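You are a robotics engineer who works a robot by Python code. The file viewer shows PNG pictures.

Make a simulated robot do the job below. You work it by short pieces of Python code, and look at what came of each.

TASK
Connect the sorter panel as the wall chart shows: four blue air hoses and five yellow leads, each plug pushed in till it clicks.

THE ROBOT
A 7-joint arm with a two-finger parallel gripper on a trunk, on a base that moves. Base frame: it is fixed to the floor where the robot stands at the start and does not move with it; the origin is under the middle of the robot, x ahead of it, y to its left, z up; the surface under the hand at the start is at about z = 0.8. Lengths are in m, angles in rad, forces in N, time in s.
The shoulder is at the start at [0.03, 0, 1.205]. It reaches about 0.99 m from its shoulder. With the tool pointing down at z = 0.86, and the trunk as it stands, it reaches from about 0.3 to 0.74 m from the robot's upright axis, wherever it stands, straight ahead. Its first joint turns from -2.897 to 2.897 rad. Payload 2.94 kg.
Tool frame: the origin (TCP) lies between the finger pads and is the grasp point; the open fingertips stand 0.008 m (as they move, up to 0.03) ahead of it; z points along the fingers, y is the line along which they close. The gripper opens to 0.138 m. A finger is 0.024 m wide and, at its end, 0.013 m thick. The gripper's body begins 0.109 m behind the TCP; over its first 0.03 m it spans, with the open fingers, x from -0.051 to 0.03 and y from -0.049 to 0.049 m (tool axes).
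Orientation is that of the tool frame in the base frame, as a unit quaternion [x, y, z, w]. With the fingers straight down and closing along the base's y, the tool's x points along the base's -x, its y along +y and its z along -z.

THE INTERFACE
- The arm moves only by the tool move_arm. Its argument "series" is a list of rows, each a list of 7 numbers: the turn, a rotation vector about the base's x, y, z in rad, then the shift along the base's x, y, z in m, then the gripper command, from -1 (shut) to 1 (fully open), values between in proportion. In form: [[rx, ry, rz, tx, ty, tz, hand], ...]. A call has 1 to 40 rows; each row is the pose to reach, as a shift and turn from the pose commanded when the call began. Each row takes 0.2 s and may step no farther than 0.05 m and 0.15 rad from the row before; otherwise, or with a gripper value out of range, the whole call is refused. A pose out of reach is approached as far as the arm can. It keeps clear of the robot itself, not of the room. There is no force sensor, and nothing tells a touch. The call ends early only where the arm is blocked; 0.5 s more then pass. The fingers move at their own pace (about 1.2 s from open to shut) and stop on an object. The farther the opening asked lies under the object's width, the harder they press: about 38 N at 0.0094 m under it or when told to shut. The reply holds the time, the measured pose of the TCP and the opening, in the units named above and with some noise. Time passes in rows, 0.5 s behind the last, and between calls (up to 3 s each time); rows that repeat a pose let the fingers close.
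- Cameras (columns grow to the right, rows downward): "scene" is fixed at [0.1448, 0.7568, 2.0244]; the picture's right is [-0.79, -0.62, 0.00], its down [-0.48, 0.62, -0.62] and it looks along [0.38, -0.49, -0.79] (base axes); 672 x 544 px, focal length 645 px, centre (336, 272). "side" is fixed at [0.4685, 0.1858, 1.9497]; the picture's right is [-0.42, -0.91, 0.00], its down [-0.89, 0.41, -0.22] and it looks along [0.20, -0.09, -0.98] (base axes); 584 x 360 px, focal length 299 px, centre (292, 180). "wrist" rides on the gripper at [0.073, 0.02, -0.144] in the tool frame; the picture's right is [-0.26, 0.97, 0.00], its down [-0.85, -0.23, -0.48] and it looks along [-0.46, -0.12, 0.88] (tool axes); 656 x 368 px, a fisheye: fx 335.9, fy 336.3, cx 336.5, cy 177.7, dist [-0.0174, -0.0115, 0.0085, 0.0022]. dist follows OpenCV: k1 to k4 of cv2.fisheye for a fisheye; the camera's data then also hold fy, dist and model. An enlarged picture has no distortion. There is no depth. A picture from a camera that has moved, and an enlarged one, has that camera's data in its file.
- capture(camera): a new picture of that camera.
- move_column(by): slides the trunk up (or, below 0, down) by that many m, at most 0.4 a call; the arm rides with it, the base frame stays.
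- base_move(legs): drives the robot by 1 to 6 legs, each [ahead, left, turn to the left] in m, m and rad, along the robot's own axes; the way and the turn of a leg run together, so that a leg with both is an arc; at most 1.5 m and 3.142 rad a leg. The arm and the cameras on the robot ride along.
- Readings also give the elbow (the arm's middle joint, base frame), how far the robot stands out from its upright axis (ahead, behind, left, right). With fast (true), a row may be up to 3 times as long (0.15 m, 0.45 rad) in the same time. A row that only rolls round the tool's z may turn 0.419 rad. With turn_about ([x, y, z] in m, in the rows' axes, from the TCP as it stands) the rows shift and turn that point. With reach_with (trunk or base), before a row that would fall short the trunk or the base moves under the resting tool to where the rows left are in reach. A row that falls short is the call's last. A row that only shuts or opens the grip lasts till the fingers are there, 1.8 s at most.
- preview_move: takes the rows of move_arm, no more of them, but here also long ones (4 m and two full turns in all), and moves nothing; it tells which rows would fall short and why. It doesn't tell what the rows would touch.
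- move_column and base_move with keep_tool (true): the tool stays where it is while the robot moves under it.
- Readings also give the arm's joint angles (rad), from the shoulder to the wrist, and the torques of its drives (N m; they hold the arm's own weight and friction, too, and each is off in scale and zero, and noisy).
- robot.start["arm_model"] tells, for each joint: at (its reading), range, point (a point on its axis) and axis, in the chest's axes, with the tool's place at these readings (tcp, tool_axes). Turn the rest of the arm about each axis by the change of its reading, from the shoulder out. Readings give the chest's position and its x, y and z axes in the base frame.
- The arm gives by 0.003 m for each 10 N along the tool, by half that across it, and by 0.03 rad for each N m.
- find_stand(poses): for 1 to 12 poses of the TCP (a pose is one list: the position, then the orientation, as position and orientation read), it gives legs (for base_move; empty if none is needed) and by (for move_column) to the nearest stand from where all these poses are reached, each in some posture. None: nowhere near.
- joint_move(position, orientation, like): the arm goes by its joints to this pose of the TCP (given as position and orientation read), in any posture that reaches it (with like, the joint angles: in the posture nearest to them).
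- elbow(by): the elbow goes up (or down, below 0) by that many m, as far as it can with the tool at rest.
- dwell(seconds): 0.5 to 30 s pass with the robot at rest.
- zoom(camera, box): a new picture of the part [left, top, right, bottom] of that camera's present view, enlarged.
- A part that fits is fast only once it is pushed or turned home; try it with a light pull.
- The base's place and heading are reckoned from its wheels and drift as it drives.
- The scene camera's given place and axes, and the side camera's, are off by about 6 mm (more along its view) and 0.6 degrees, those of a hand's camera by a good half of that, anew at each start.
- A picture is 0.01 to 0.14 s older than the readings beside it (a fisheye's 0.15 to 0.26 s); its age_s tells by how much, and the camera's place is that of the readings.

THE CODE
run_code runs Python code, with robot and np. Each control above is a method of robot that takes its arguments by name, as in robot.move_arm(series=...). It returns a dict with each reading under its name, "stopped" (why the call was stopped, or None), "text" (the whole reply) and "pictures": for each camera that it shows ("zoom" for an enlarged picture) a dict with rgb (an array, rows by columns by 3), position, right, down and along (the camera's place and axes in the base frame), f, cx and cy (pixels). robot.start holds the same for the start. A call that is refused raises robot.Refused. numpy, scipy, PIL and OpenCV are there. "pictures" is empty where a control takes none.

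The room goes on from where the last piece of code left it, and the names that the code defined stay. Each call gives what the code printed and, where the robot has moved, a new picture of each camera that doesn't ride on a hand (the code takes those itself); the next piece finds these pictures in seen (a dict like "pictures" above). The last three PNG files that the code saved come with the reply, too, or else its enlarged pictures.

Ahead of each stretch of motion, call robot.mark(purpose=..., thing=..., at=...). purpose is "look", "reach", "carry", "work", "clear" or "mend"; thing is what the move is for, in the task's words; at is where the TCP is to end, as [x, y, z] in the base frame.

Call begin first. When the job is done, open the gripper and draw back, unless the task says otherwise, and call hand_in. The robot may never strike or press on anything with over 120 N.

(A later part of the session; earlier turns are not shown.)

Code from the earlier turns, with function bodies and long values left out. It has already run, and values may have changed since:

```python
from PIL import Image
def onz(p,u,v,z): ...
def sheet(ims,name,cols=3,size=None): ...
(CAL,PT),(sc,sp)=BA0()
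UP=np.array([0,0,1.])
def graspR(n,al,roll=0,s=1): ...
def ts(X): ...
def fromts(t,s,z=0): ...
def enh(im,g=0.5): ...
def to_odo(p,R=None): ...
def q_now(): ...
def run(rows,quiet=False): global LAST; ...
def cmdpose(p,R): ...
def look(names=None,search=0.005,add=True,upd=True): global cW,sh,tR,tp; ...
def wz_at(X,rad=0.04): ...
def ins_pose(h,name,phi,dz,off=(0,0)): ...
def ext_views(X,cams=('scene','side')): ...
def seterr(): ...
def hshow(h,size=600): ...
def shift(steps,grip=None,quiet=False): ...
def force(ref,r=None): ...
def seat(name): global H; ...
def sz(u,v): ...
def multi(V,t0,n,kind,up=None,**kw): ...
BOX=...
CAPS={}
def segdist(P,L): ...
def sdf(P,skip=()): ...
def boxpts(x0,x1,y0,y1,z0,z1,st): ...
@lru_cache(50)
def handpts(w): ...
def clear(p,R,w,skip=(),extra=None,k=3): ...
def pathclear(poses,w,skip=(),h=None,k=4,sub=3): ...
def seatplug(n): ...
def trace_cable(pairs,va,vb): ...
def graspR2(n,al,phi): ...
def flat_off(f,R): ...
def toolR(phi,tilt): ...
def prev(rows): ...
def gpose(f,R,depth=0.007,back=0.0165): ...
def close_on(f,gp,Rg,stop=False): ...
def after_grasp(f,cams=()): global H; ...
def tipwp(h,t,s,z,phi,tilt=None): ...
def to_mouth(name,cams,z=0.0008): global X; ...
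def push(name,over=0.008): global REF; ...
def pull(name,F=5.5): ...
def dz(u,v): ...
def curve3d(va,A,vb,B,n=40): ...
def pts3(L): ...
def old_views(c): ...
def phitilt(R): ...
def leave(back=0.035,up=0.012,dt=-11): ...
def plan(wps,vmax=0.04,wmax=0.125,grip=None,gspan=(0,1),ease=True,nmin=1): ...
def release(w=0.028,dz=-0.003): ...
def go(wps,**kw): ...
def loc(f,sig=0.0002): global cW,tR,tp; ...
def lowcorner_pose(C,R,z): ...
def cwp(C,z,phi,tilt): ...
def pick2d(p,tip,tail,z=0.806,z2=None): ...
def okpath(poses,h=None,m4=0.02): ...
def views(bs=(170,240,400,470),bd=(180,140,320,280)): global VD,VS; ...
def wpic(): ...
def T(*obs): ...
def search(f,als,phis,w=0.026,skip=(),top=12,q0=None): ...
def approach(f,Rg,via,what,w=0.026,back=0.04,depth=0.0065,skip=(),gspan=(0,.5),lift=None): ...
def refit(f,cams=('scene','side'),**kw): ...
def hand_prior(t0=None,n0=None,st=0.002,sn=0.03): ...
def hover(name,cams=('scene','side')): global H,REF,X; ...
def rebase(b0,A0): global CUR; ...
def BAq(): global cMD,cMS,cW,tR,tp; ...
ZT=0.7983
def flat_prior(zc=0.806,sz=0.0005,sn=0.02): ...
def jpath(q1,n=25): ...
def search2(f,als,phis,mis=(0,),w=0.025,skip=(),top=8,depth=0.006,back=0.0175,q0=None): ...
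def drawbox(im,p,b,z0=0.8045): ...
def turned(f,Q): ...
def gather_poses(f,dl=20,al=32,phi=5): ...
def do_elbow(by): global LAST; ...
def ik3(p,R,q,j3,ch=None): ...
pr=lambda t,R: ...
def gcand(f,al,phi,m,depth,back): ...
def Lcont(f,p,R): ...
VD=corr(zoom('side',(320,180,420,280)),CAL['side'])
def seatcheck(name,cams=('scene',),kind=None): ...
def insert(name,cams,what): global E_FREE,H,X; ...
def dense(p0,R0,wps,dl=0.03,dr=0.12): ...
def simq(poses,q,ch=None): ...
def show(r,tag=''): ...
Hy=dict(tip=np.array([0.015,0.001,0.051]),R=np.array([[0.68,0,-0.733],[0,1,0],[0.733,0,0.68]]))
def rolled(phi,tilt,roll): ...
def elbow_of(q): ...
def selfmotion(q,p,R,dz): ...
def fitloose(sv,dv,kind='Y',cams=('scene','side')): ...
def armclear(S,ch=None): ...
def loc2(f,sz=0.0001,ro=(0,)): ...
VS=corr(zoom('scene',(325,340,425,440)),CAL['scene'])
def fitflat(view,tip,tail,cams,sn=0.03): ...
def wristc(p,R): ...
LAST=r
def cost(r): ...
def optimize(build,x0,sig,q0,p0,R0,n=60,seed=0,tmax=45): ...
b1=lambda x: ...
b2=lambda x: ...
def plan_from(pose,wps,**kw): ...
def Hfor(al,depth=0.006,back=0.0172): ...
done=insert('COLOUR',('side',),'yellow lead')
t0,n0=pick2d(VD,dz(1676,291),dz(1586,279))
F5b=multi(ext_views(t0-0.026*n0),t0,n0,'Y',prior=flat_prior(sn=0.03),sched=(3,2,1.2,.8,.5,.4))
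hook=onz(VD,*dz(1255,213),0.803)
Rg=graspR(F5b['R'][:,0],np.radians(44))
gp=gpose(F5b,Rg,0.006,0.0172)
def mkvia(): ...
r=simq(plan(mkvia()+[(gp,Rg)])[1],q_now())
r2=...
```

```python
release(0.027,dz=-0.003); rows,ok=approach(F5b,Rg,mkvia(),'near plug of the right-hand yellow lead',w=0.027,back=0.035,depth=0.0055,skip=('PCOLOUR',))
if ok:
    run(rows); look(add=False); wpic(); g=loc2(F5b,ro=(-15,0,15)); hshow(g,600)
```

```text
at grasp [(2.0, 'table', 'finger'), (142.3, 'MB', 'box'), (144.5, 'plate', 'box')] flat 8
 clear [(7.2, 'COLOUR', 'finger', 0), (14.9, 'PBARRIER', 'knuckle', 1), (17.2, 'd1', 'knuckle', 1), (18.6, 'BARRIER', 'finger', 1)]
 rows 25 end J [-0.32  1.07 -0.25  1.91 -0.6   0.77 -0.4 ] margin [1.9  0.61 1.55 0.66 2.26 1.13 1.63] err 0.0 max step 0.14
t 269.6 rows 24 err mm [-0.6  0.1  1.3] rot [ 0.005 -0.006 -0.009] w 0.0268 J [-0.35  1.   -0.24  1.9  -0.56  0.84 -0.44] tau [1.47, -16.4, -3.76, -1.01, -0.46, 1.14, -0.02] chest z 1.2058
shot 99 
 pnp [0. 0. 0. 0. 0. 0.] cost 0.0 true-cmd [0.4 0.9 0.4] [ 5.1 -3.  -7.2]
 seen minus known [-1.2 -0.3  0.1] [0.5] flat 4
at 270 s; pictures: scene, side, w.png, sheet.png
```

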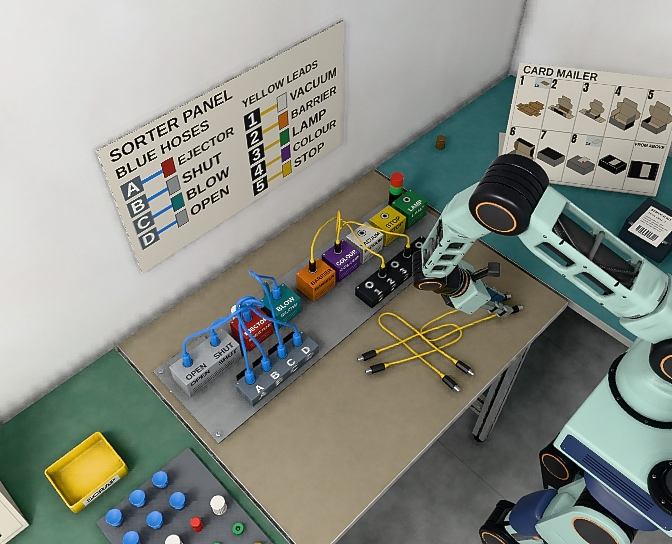

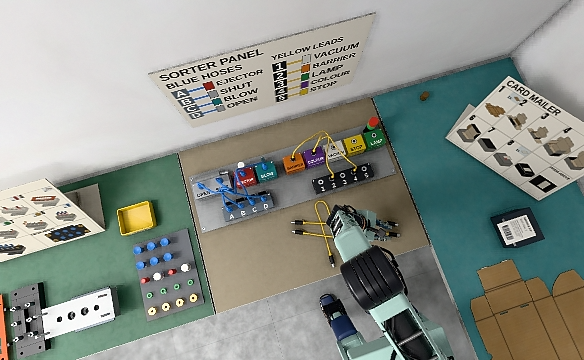

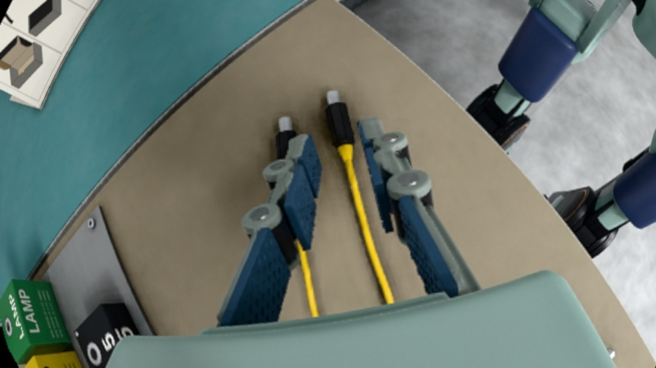

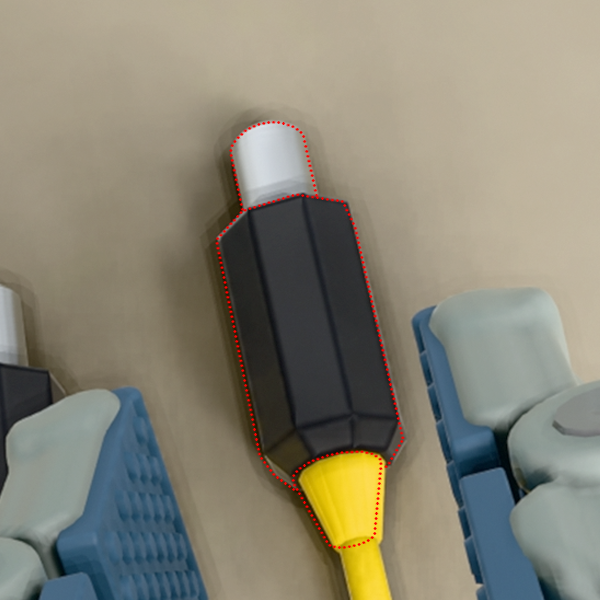

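```python
gp=gpose(g,Rg,0.0058,0.0172); REF=LAST; close_on(g,gp,Rg); force(REF); H=after_grasp(g); hshow(H,400)
wps=[tipwp(H,0.372,-0.135,0.875,-64,-36),tipwp(H,0.42,-0.06,1.0,-62,-15),tipwp(H,0.45,-0.015,1.10,-58,0)]
rows,poses=plan(wps,vmax=0.035); ok=okpath(poses); pathclear(poses,0.016,('table',),H)
if ok and abs(LAST['width']-0.016)<0.0015:
    robot.mark(purpose='carry',thing='third yellow lead, lifted out of its neighbour, to socket 1',at=list(map(float,to_odo(wps[-1][0]))))
    run(rows); look(add=False); wpic(); views((350,210,540,400),(280,180,410,275))
```

```text
t 271.4 rows 5 err mm [-0.2  0.8  1. ] rot [ 0.009 -0.006 -0.008] w 0.0155 J [-0.33  1.06 -0.27  1.92 -0.59  0.75 -0.41] tau [0.94, -15.56, -3.83, -0.9, -0.31, 1.26, 0.0] chest z 1.2058
 force on hand t,s,z [ 0.6 -0.2 -0. ]
shot 100 
 pnp [0. 0. 0. 0. 0. 0.] cost 0.0 true-cmd [ 1.6  1.4 -0.2] [ 8.7 -8.3 -5.8]
 before closing: grip point [-3.8  1.9 29.7] n [0.7   0.009 0.714]
 expected tip [17.2   1.1  51.13] 44.5
 hand: tip [15.76  1.33 50.94] alpha 45.0 ny 0.012 q [0.38] front gap 4.1 low depth 5.2
 rows 13 end J [ 0.03  0.16 -0.02  1.89  0.    1.09 -1.06] margin [2.54 1.05 2.3  0.51 2.27 0.92 1.95] err 0.0 max step 0.12
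 clear [(145.2, 'MB', 'body', 0), (148.0, 'plate', 'box', 0), (158.5, 'd1', 'wrist', 0), (161.2, 'Pn2', 'body', 0)]
t 274.5 rows 13 err mm [-0.  -0.5  0.8] rot [ 0.007 -0.006 -0.003] w 0.0155 J [ 0.04  0.16 -0.02  1.89  0.01  1.09 -1.06] tau [1.5, -11.81, -1.54, -6.43, 0.03, -0.01, -0.05] chest z 1.2058
shot 101 n3(1.5,0.5) n5(1.5,0.6)
 pnp [ 0.4 -0.6 -0.7  1.4  0.3  0.4] cost 2.2 true-cmd [1.6 0.9 0.7] [ 3.4 -5.5 -2.7]
at 275 s; pictures: scene, side, sheet.png, w.png, views.png
```

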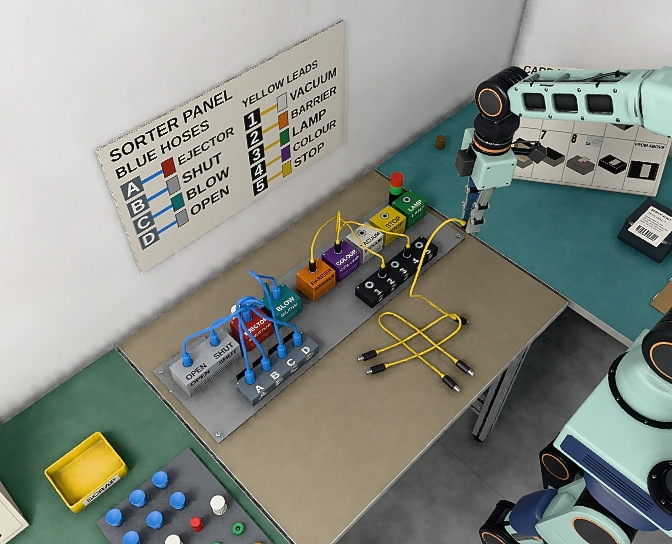

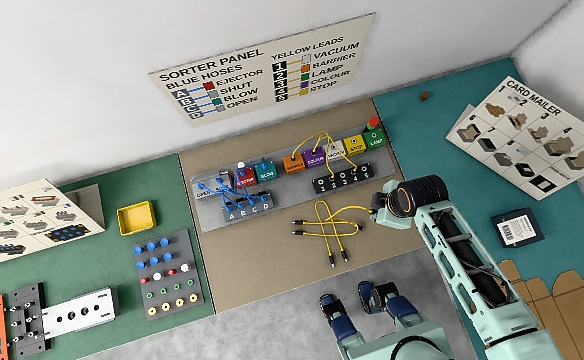

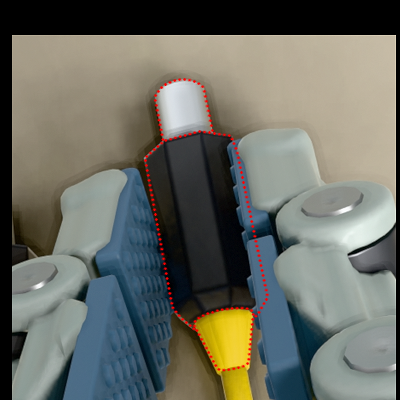

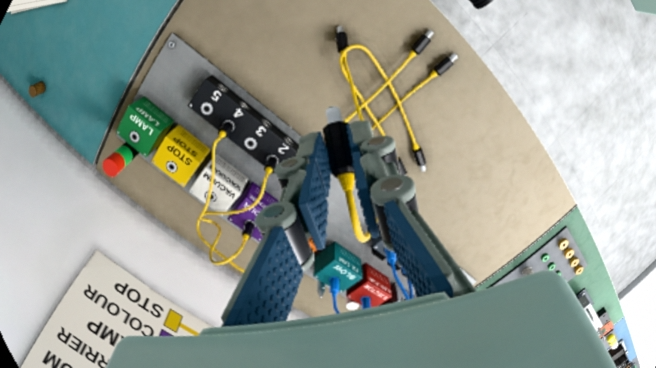

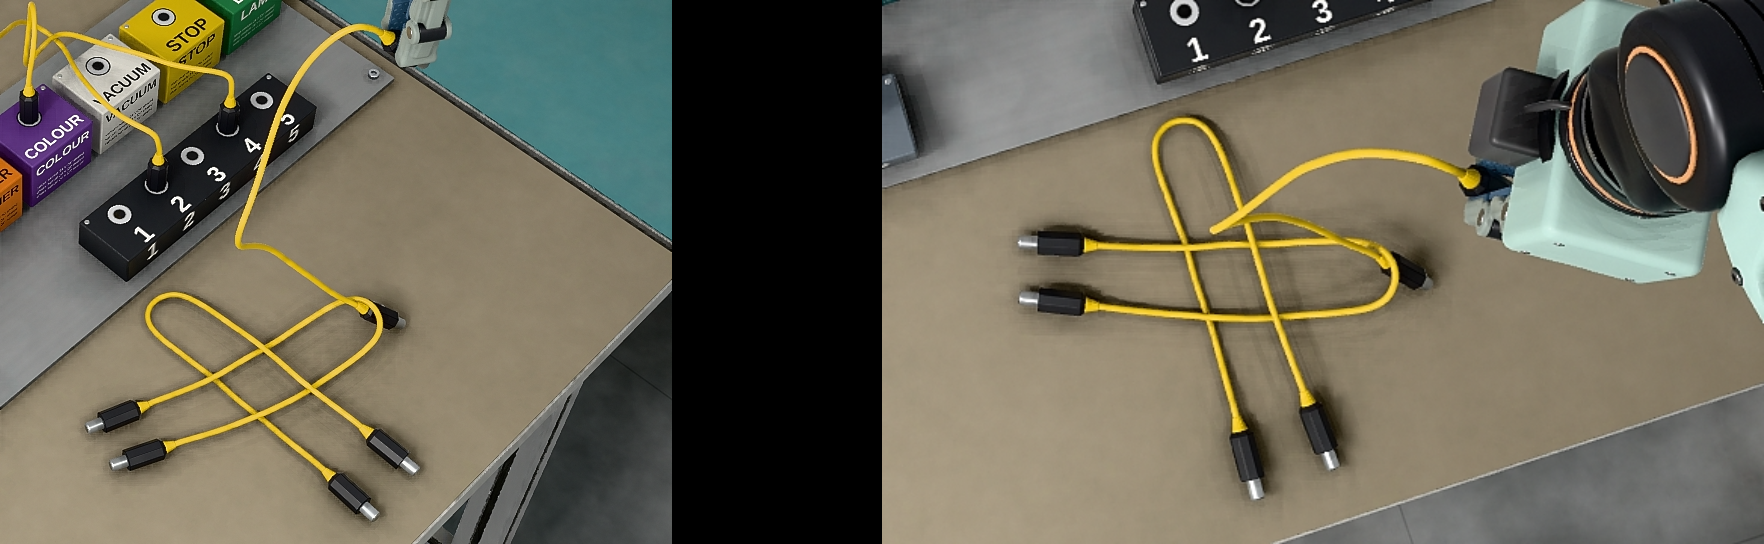

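```python
wps=[tipwp(H,0.45,-0.03,1.23,-50,8)]
rows,poses=plan(wps,vmax=0.025); ok=okpath(poses)
if ok:
    run(rows); look(add=False); views((350,210,540,400),(280,180,410,275))
```

```text
rows 8 end J [ 0.11  0.03 -0.07  1.67  0.13  1.37 -1.07] margin [2.75 1.5  2.49 0.69 2.74 0.64 1.93] err 0.0 max step 0.05
t 277.0 rows 8 err mm [ 1.1 -0.9  2. ] rot [ 0.009 -0.007 -0.007] w 0.0155 J [ 0.12  0.03 -0.08  1.67  0.14  1.38 -1.07] tau [1.02, -9.65, -1.06, -7.17, 0.2, 0.01, -0.04] chest z 1.2058
shot 102 
 pnp [0. 0. 0. 0. 0. 0.] cost 0.0 true-cmd [1.8 0.2 1.4] [ 7.2 -3.7 -5.8]
at 278 s; pictures: scene, side, views.png
```

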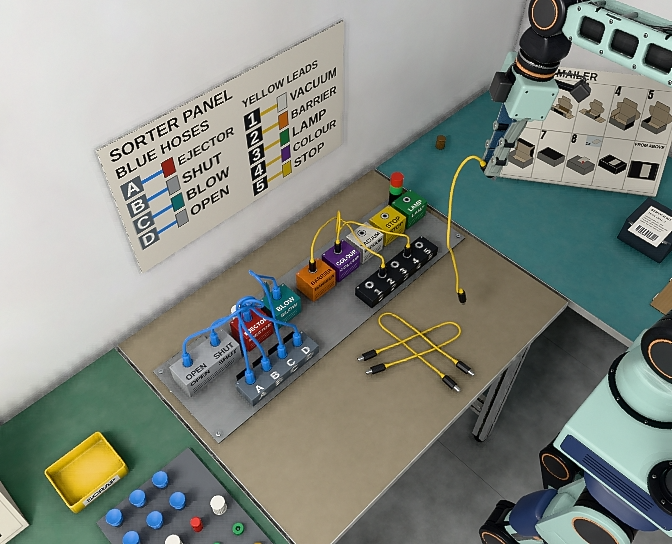

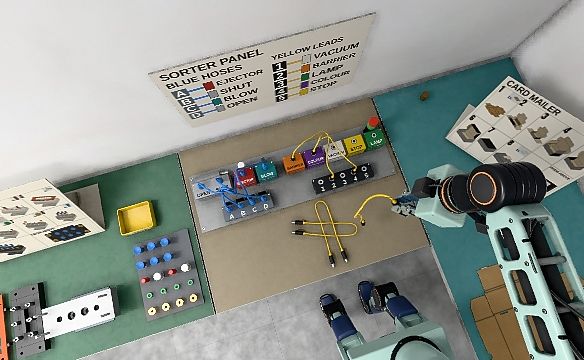

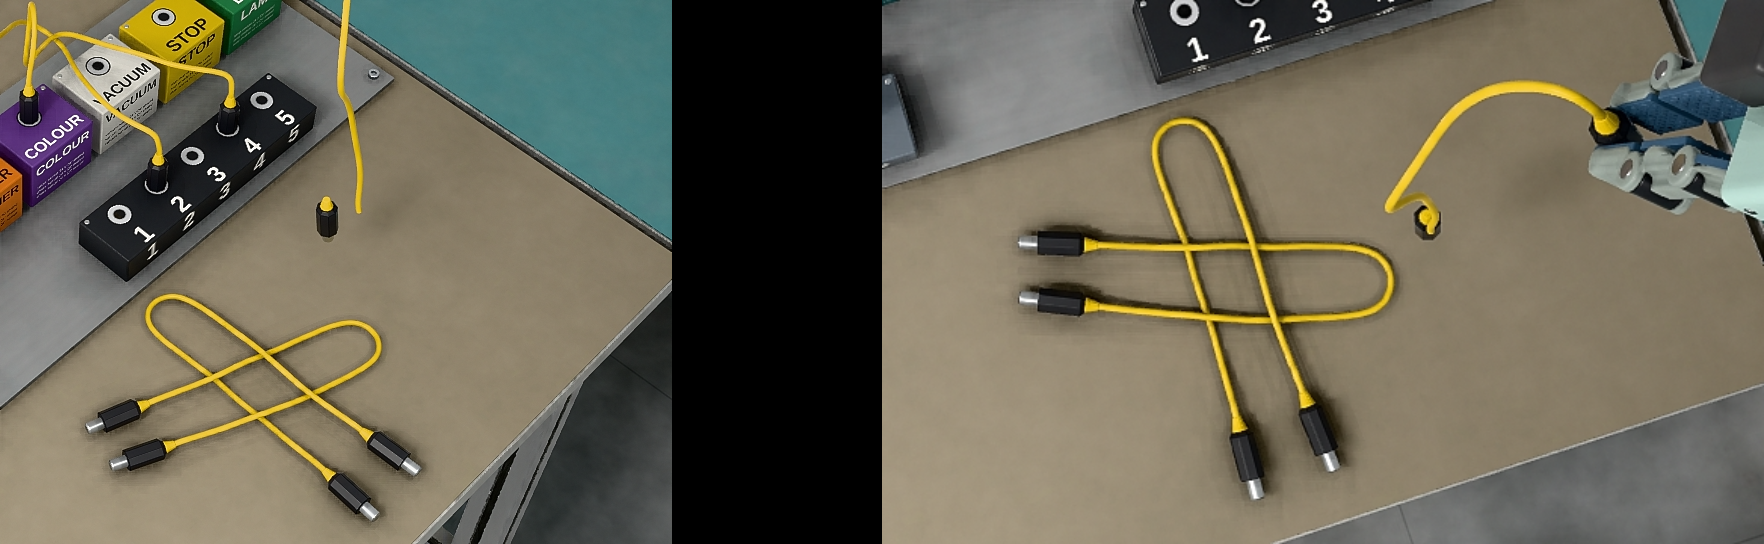

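```python
views((380,140,540,380),(300,150,430,260))
for ph in (0,15,30,45): print(ph,clear(*ins_pose(H,'n1',ph,-0.013),0.026,(),k=4))
```

```text
0 [(4.7, 'MB', 'finger'), (9.6, 'Pn2', 'finger'), (18.2, 'd1', 'knuckle'), (34.6, 'plate', 'finger')]
15 [(4.7, 'MB', 'finger'), (9.7, 'Pn2', 'finger'), (23.7, 'd1', 'finger'), (34.6, 'plate', 'finger')]
30 [(4.7, 'MB', 'finger'), (12.8, 'Pn2', 'finger'), (27.7, 'd1', 'finger'), (34.6, 'plate', 'finger')]
45 [(4.7, 'MB', 'finger'), (18.3, 'Pn2', 'finger'), (32.0, 'd1', 'finger'), (34.6, 'plate', 'finger')]
at 281 s; pictures: views.png
```

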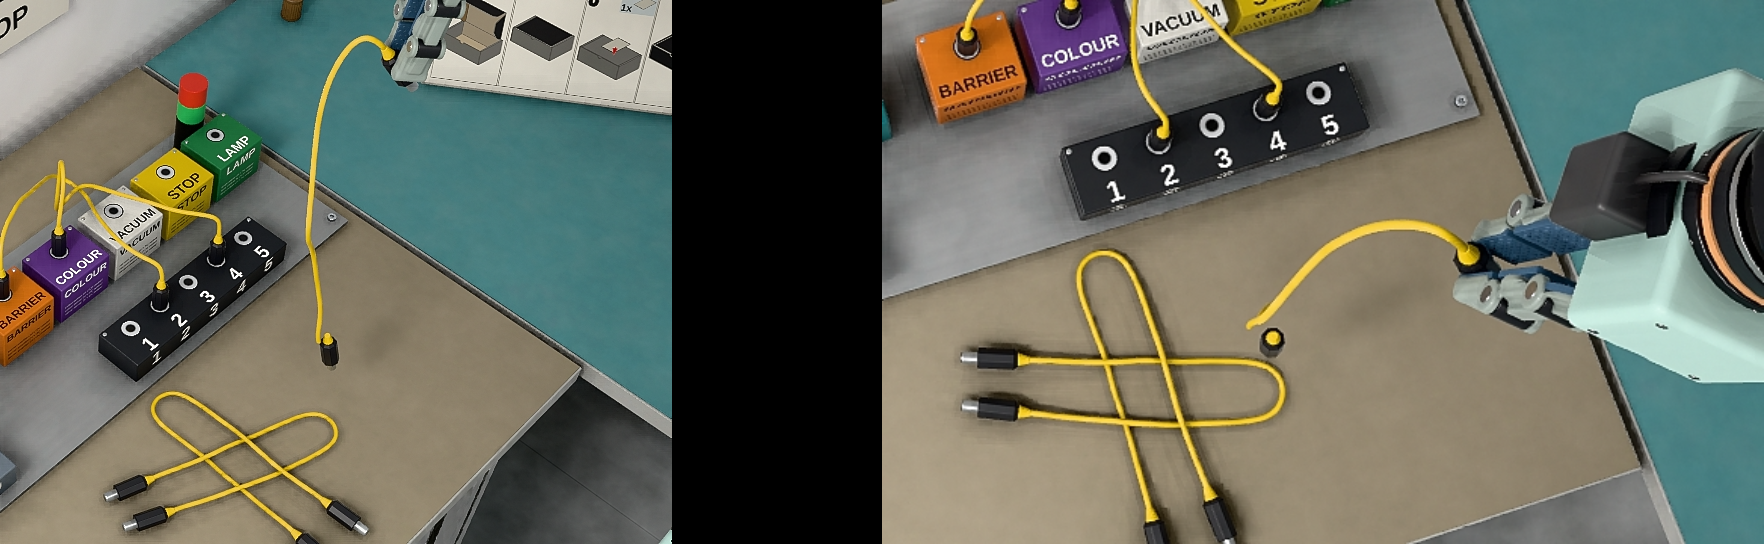

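```python
T((VS,(328,336)),(VD,dz(1274,338)))
pe=20
w1=[tipwp(H,0.49,-0.125,1.20,-42,10)]
rows1,poses1=plan(w1,vmax=0.0175,ease=False)
wps=[tipwp(H,0.495,-0.128,1.14,-36,13),tipwp(H,0.54,-0.03,1.03,-10,26),tipwp(H,0.59,0.06,0.92,pe,41),cmdpose(*ins_pose(H,'n1',pe,0.032)),cmdpose(*ins_pose(H,'n1',pe,0.010))]
rows2,poses2=plan_from(poses1[-1],wps,vmax=0.036); rows=rows1+rows2; poses=poses1+poses2; print(len(rows1)); ok=okpath(poses,H); pathclear(poses,0.016,(),H)
if ok:
    robot.mark(purpose='carry',thing='third yellow lead to socket 1',at=list(map(float,to_odo(wps[-1][0]))))
    run(rows); hover('n1'); views((310,190,510,370),(285,115,415,245))
```

```text
pt [0.4598 0.0098] 0.936 [0.0088 0.0088]
7
 rows 23 end J [-0.52  0.88 -0.25  2.04  0.79 -0.48 -0.07] margin [2.29 1.18 2.22 0.3  2.02 0.65 1.82] err 0.0 max step 0.2
 tip [(456, -44, 1226), (467, -71, 1217), (479, -98, 1209), (490, -125, 1200), (494, -125, 1155), (512, -90, 1098), (533, -45, 1047), (555, -4, 998), (576, 34, 952), (604, 62, 905), (634, 69, 856), (637, 70, 843)]
 clear [(9.1, 'MB', 'plug', 22), (17.0, 'Pn2', 'finger', 22), (18.7, 'd1', 'finger', 20), (39.0, 'plate', 'plug', 22)]
t 285.8 rows 23 err mm [ 1.5 -0.8  2.5] rot [ 0.002 -0.005 -0.004] w 0.0155 J [-0.46  0.87 -0.18  2.04  0.81 -0.52 -0.13] tau [0.75, -16.82, -2.65, -2.57, -0.02, -1.15, 0.0] chest z 1.2056
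shot 103 n1(1.4,0.7) n3(1.4,1.7) n5(1.4,2.8)
 pnp [-0.7  0.3 -2.7 -0.7 -2.3 -0.7] cost 7.6 true-cmd [-0.6  0.7  2. ] [ 0.7 -4.1 -5.2]
 hand: tip [16.34  1.34 49.55] alpha 45.0 ny 0.008 q [0.38, 0.11, 0.32] front gap 3.6 low depth 6.6
 tip-socket t,s [-3.74  0.42] z 11.26 axis [ 0.   -0.01]
at 286 s; pictures: scene, side, w.png, sheet.png, views.png
```

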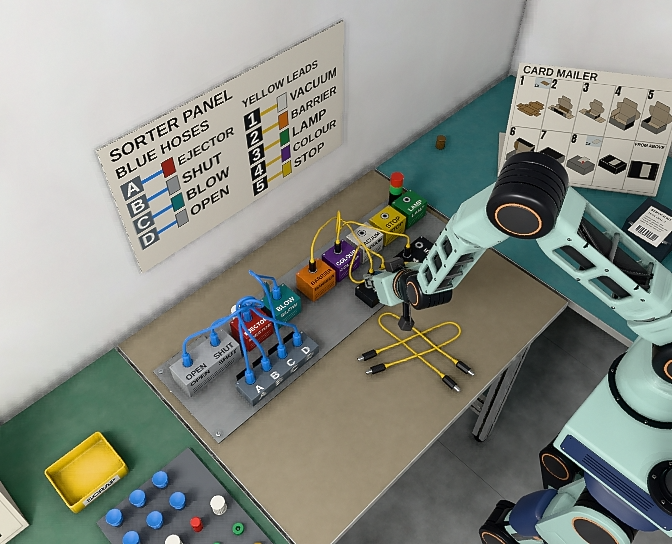

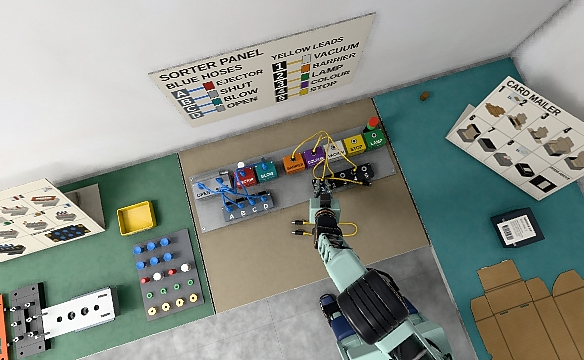

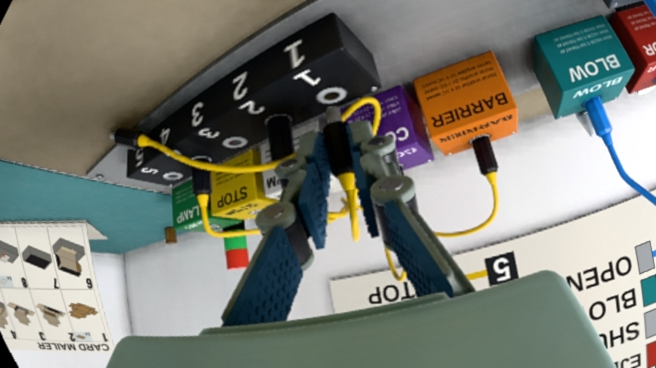

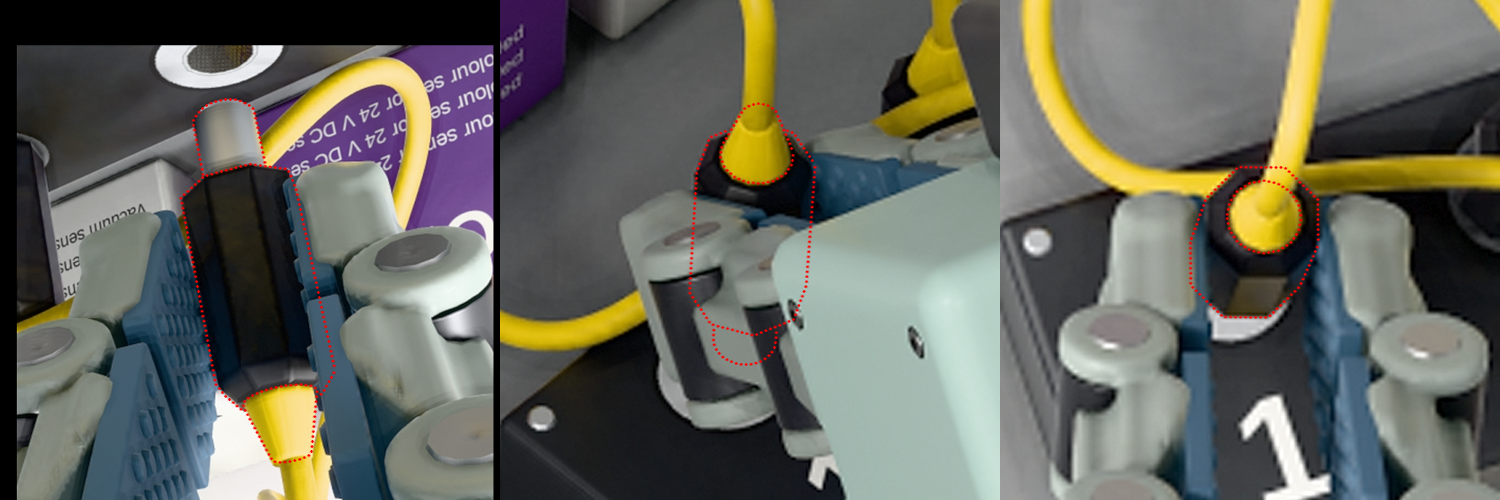

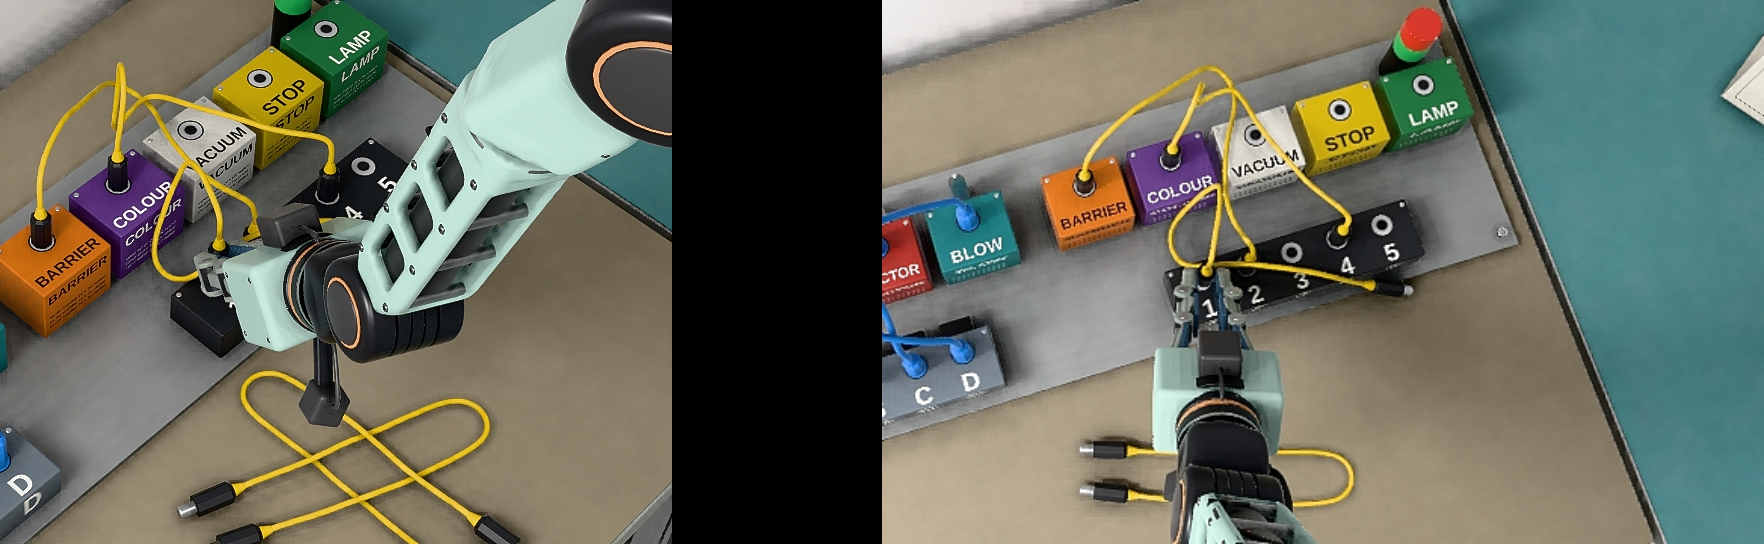

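```python
views((335,235,415,305),(305,150,380,200)); wz=wz_at(PT['n1']+0.03*UP,0.07); Image.fromarray(enh(wz['rgb'],0.8)).save('wz.png')
```

```text
at 286 s; pictures: views.png, wz.png
```

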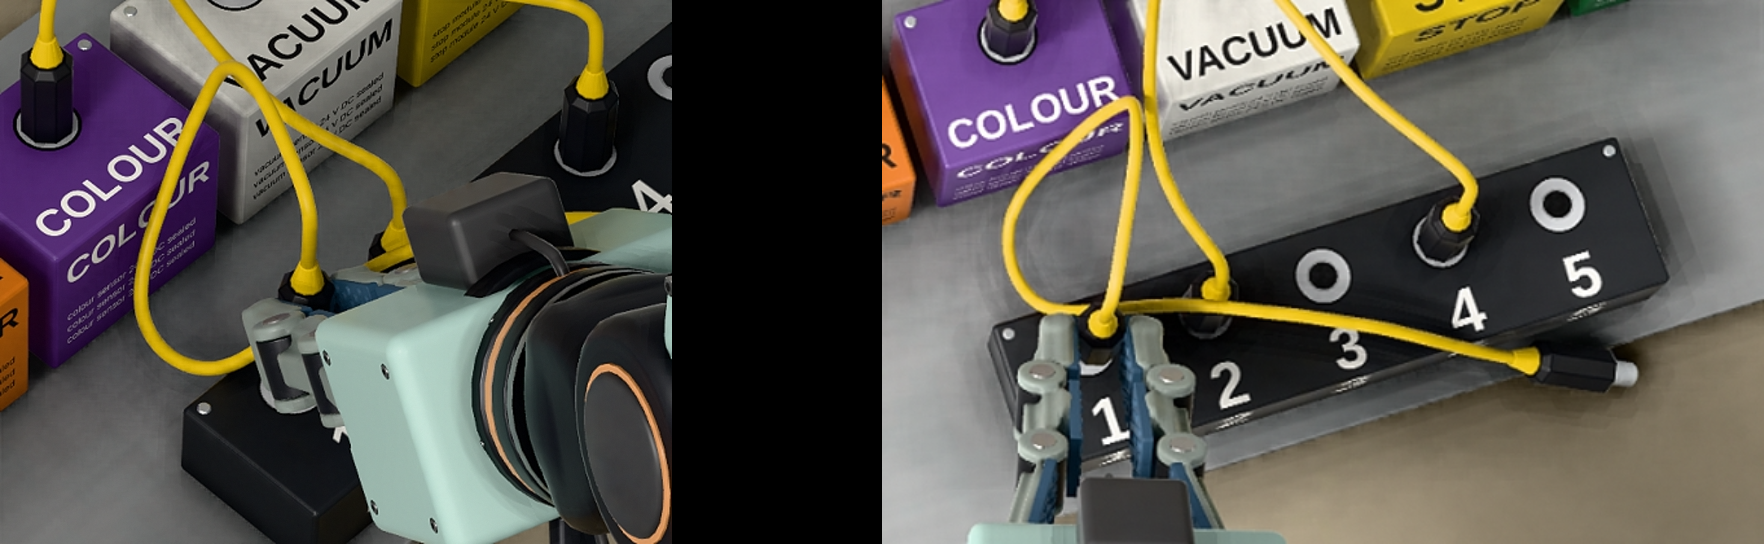

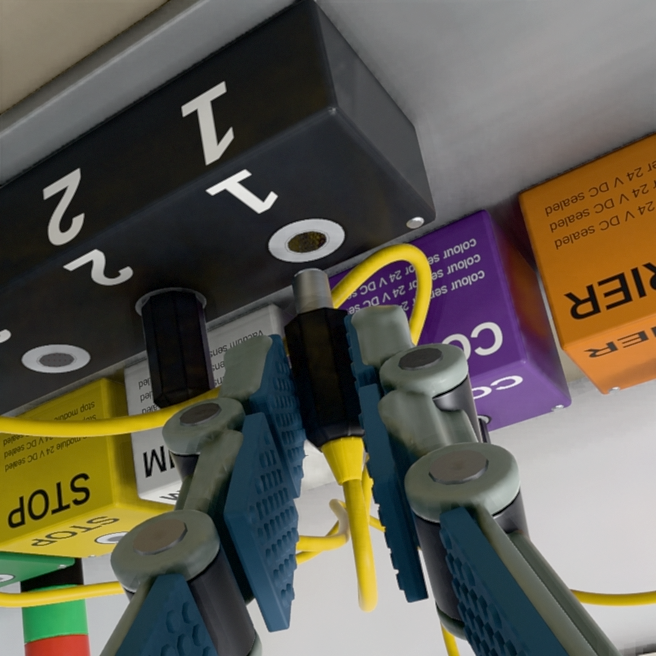

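```python
cc=curve3d(wz,[(428,290),(420,262),(400,250),(370,265),(340,298),(270,365),(200,405),(150,420),(80,427),(0,424)],VD,[dz(*p) for p in [(1020,190),(1008,230),(1014,272),(1045,303),(1085,308),(1130,305),(1200,307),(1260,312),(1330,322)]]); pts3(cc)
cc=curve3d(VS,[(160,210),(143,280),(155,340),(200,368),(250,355),(310,312),(372,268)],VD,[dz(*p) for p in [(1045,155),(1015,200),(1008,240),(1025,288),(1060,307),(1130,305),(1200,307)]]); pts3(cc); print(ts(PT['n1']),PT['n1'][2])
```

```text
[(701, 77, 829), (691, 82, 833), (681, 85, 830), (669, 85, 831), (659, 80, 836), (653, 73, 844), (649, 66, 851), (646, 59, 857), (642, 51, 861), (639, 42, 865), (635, 34, 868), (631, 24, 869), (627, 15, 869), (623, 6, 867), (619, -4, 865), (615, -10, 863)]
[(702, 66, 858), (700, 71, 855), (695, 78, 854), (691, 81, 848), (689, 83, 839), (684, 84, 831), (676, 85, 829), (667, 83, 831), (660, 80, 835), (654, 74, 839), (652, 66, 842), (648, 60, 848), (646, 54, 853), (642, 48, 859), (639, 41, 863), (638, 35, 861)]
[0.6391 0.0704] 0.8349203526043162
at 286 s; pictures: none, as the robot has not moved
```

```python
done=insert('n1',('scene','side'),'yellow lead')
if done: seatplug('n1')
views((335,235,415,305),(305,150,380,200))
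```

```text
t 286.5 rows 2 err mm [ 1.  -0.4  2. ] rot [ 0.003 -0.005 -0.005] w 0.0155 J [-0.45  0.9  -0.17  2.02  0.8  -0.53 -0.12] tau [1.03, -17.28, -3.08, -2.57, -0.02, -0.98, 0.05] chest z 1.2056
shot 104 n3(2.2,-1.8) n5(2.1,-2.0)
 pnp [ 0.1 -1.  -1.   0.2 -0.9 -0.8] cost 2.6 true-cmd [0.1 1.  0.6] [ 2.6 -3.6 -5.7]
 hand: tip [16.53  1.38 48.86] alpha 45.0 ny 0.008 q [0.37, 0.25, 0.28] front gap 3.2 low depth 7.2
 tip-socket t,s [0.11 0.64] z -0.29 axis [-0.001 -0.009]
t 288.4 rows 7 err mm [0.4 1.2 9.9] rot [-0.001 -0.02  -0.004] w 0.0155 J [-0.44  0.94 -0.15  2.01  0.77 -0.57 -0.09] tau [2.55, -9.29, -1.79, -0.68, -0.14, 0.97, -0.03] chest z 1.2059
 force on hand t,s,z [-5.6  1.4 15.4]
shot 105 n3(1.7,0.5) n5(1.4,1.2)
 pnp [-0.7 -0.3 -1.3 -0.6 -1.8 -1.3] cost 3.9 true-cmd [-0.5  1.   8.4] [ -3.8 -20.3  -5.3]
 tip-socket t,s [ 0.16 -0.24] z -13.02 axis [ 0.016 -0.013]
t 289.0 rows 2 err mm [ 0.9  1.  -1.2] rot [ 0.003 -0.007 -0.001] w 0.0155 J [-0.44  0.93 -0.16  2.01  0.78 -0.55 -0.1 ] tau [0.68, -19.95, -3.45, -2.77, 0.07, -1.8, -0.04] chest z 1.2052
 force on hand t,s,z [ 3.2 -0.3 -6.7]
shot 106 n3(4.1,-2.7) n5(4.0,-2.9)
 pnp [ 0.2 -1.5 -2.6  0.1 -2.4 -0.5] cost 9.3 true-cmd [-0.4  1.1 -2.5] [ 2.2 -3.2 -2.3]
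 tip-socket t,s [-0.51  0.12] z -12.79 axis [-0.001 -0.009]
SEATED
at 289 s; pictures: scene, side, sheet.png, views.png
```

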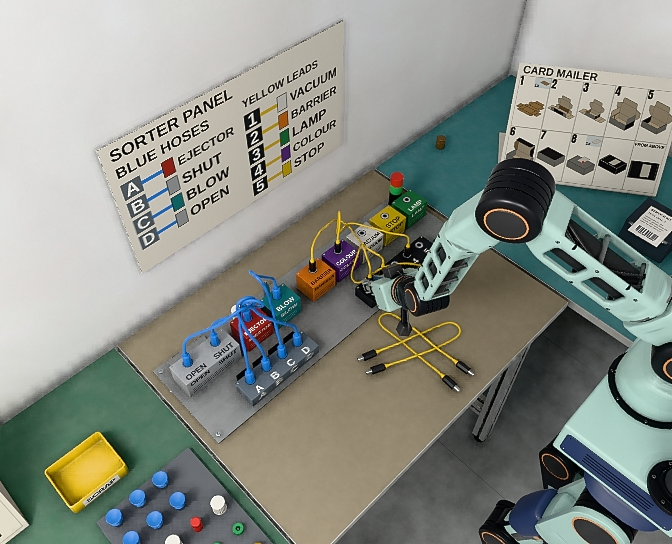

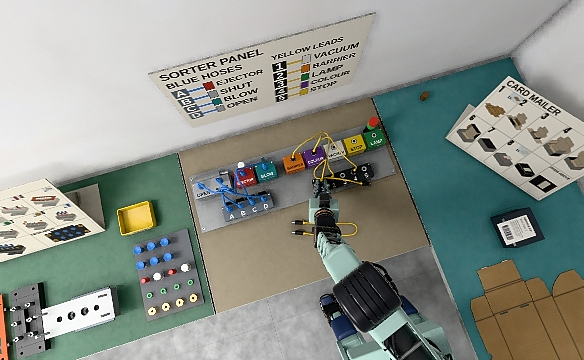

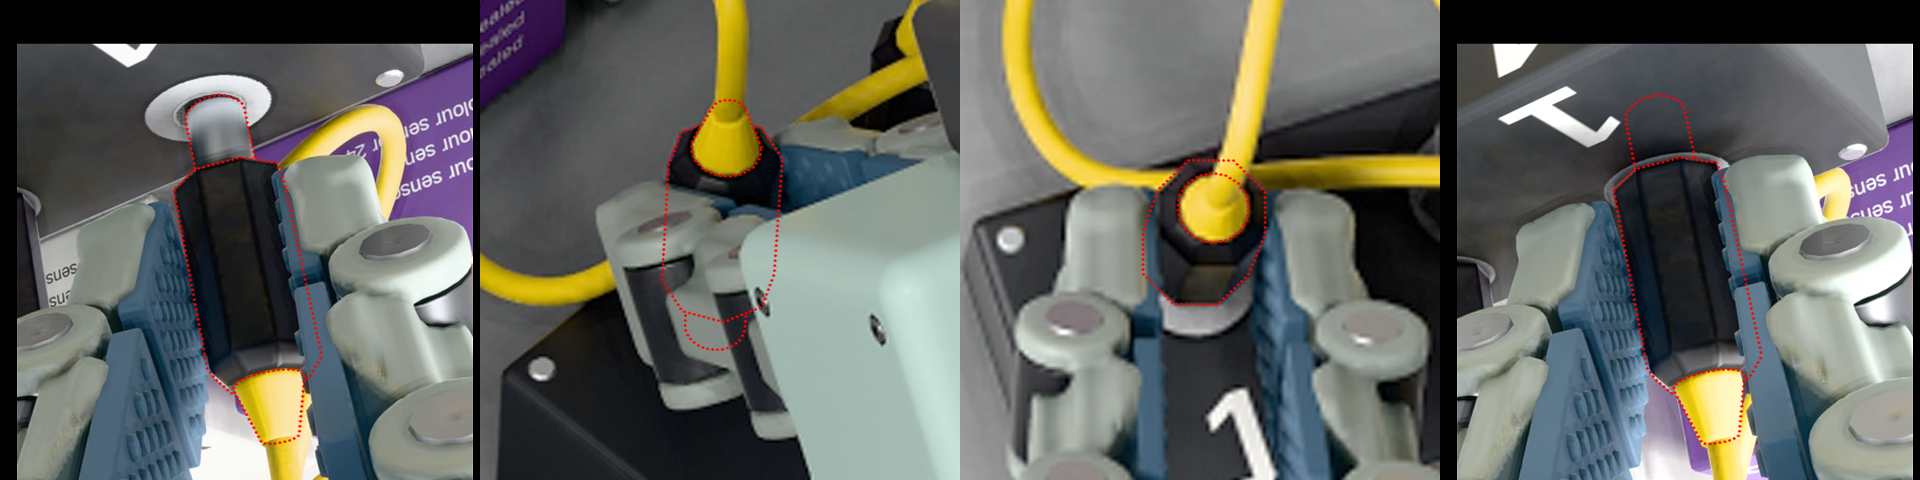

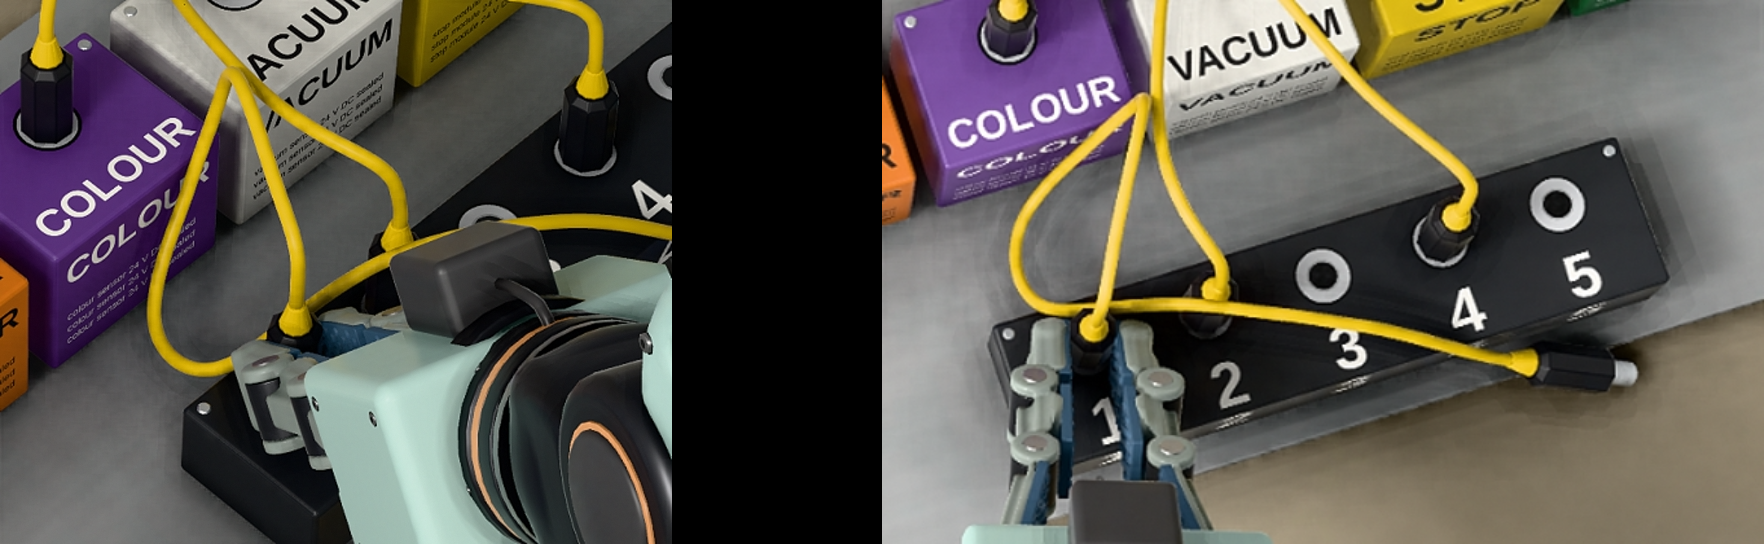

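```python
look(add=False)
tt=onz(VD,*dz(1636,373),0.803); print(ts(tt))
wz=wz_at(tt+fromts(0.01,0.025,0.015),0.05); s_=ext_views(tt+fromts(0.01,0.025,0.015),('scene',))[0]
sheet([enh(wz['rgb'],0.8),s_['rgb']],'sheet',cols=2)
```

```text
shot 107 n3(4.1,-2.7) n5(4.0,-2.9)
 pnp [ 0.3 -1.5 -2.6  0.1 -2.4 -0.5] cost 9.4 true-cmd [-0.4  1.1 -2.5] [ 2.2 -3.2 -2.3]
[ 0.5768 -0.1208]
at 289 s; pictures: sheet.png
```

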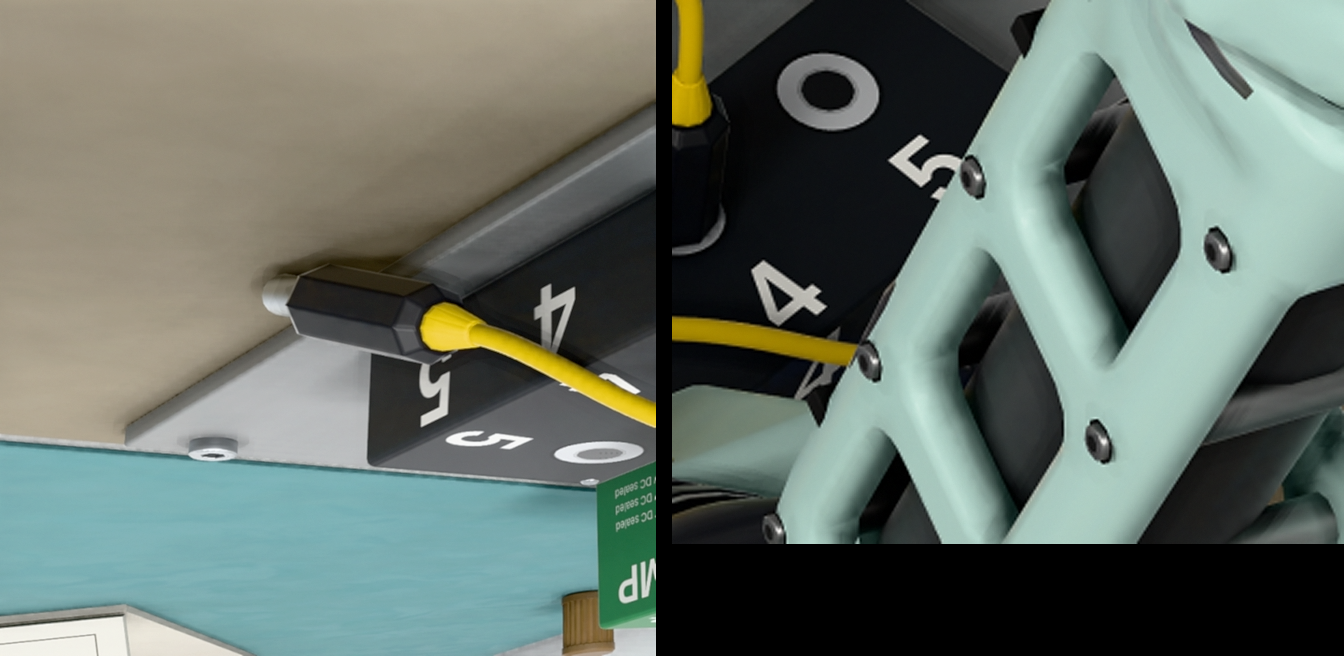

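```python
tl=T((wz,(478,334)),(VD,dz(1510,358))); n=(tt-tl)/np.linalg.norm(tt-tl); print(np.linalg.norm(tt-tl))
V=[wz]+ext_views(tl+0.026*n,('side',)); y5=multi(V,tt,n,'Y',sched=(3,2,1.2,.8,.5,.4),prior=lambda t,R:np.r_[(t[2]-ZT-0.004)/0.001]); hshow(y5,500)
print(BOX['MB'])
d3=np.array([fromts(*p) for p in [(.64,.07,.88),(.66,.065,.905),(.70,.05,.89),(.70,.075,.845),(.675,.085,.83),(.652,.07,.843),(.635,.034,.868),(.615,-.01,.863),(.60,-.05,.84)]]); CAPS['d3']=(d3,0.003)
out=[]
for al in (36,44,52,60):
  for ro in range(-90,91,15):
    for dep in (0.004,0.006):
        Rg=graspR(y5['R'][:,0],np.radians(al),roll=np.radians(ro)); gp=gpose(y5,Rg,dep,0.0172); c=clear(gp,Rg,0.021,(),k=3); out.append((c[0][0],al,ro,dep,round(flat_off(y5,Rg)),ts(-Rg[:,2]).round(2),c))
for o in sorted(out,key=lambda x:-x[0])[:14]: print(o)
```

```text
pt [ 0.5926 -0.0736] 0.8235 [0. 0.]
0.05387664712647992
 plug tip t,s [ 0.577  -0.1192] z 0.8028 n t,s [-0.285 -0.872] nz -0.398 q [0.41, 0.36]
(0.601, 0.656, -0.135, 0.101, 0.8344)
(-1.1, 36, 45, 0.004, 4, array([-0.22,  0.68]), [(-1.1, 'MB', 'finger'), (-0.2, 'table', 'finger'), (7.9, 'plate', 'finger')])
(-1.8, 44, 45, 0.004, 4, array([-0.32,  0.59]), [(-1.8, 'MB', 'finger'), (0.8, 'table', 'finger'), (7.5, 'plate', 'finger')])
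(-1.9, 52, 60, 0.004, 19, array([-0.52,  0.6 ]), [(-1.9, 'table', 'finger'), (2.2, 'MB', 'finger'), (4.2, 'plate', 'finger')])
(-2.0, 44, 60, 0.004, 19, array([-0.41,  0.68]), [(-2.0, 'table', 'finger'), (2.8, 'MB', 'finger'), (4.5, 'plate', 'finger')])
(-2.4, 52, 45, 0.004, 4, array([-0.42,  0.5 ]), [(-2.4, 'MB', 'finger'), (1.6, 'table', 'finger'), (7.3, 'plate', 'finger')])
(-2.7, 36, 45, 0.006, 4, array([-0.22,  0.68]), [(-2.7, 'MB', 'finger'), (-1.5, 'table', 'finger'), (6.2, 'plate', 'finger')])
(-2.8, 52, 60, 0.006, 19, array([-0.52,  0.6 ]), [(-2.8, 'table', 'finger'), (0.4, 'MB', 'finger'), (2.2, 'plate', 'finger')])
(-2.9, 44, 60, 0.006, 19, array([-0.41,  0.68]), [(-2.9, 'table', 'finger'), (1.0, 'MB', 'finger'), (2.6, 'plate', 'finger')])
(-2.9, 60, 45, 0.004, 4, array([-0.52,  0.39]), [(-2.9, 'MB', 'finger'), (1.8, 'table', 'finger'), (7.1, 'plate', 'finger')])
(-3.0, 36, 60, 0.004, 19, array([-0.29,  0.75]), [(-3.0, 'table', 'finger'), (3.4, 'MB', 'finger'), (5.0, 'plate', 'finger')])
(-3.1, 60, 60, 0.004, 19, array([-0.62,  0.5 ]), [(-3.1, 'table', 'finger'), (1.7, 'MB', 'finger'), (4.1, 'plate', 'finger')])
(-3.3, 44, 45, 0.006, 4, array([-0.32,  0.59]), [(-3.3, 'MB', 'finger'), (-0.5, 'table', 'finger'), (5.7, 'plate', 'finger')])
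(-3.9, 36, 60, 0.006, 19, array([-0.29,  0.75]), [(-3.9, 'table', 'finger'), (1.6, 'MB', 'finger'), (3.2, 'plate', 'finger')])
(-3.9, 52, 45, 0.006, 4, array([-0.42,  0.5 ]), [(-3.9, 'MB', 'finger'), (0.3, 'table', 'finger'), (5.4, 'plate', 'finger')])
at 289 s; pictures: sheet.png
```

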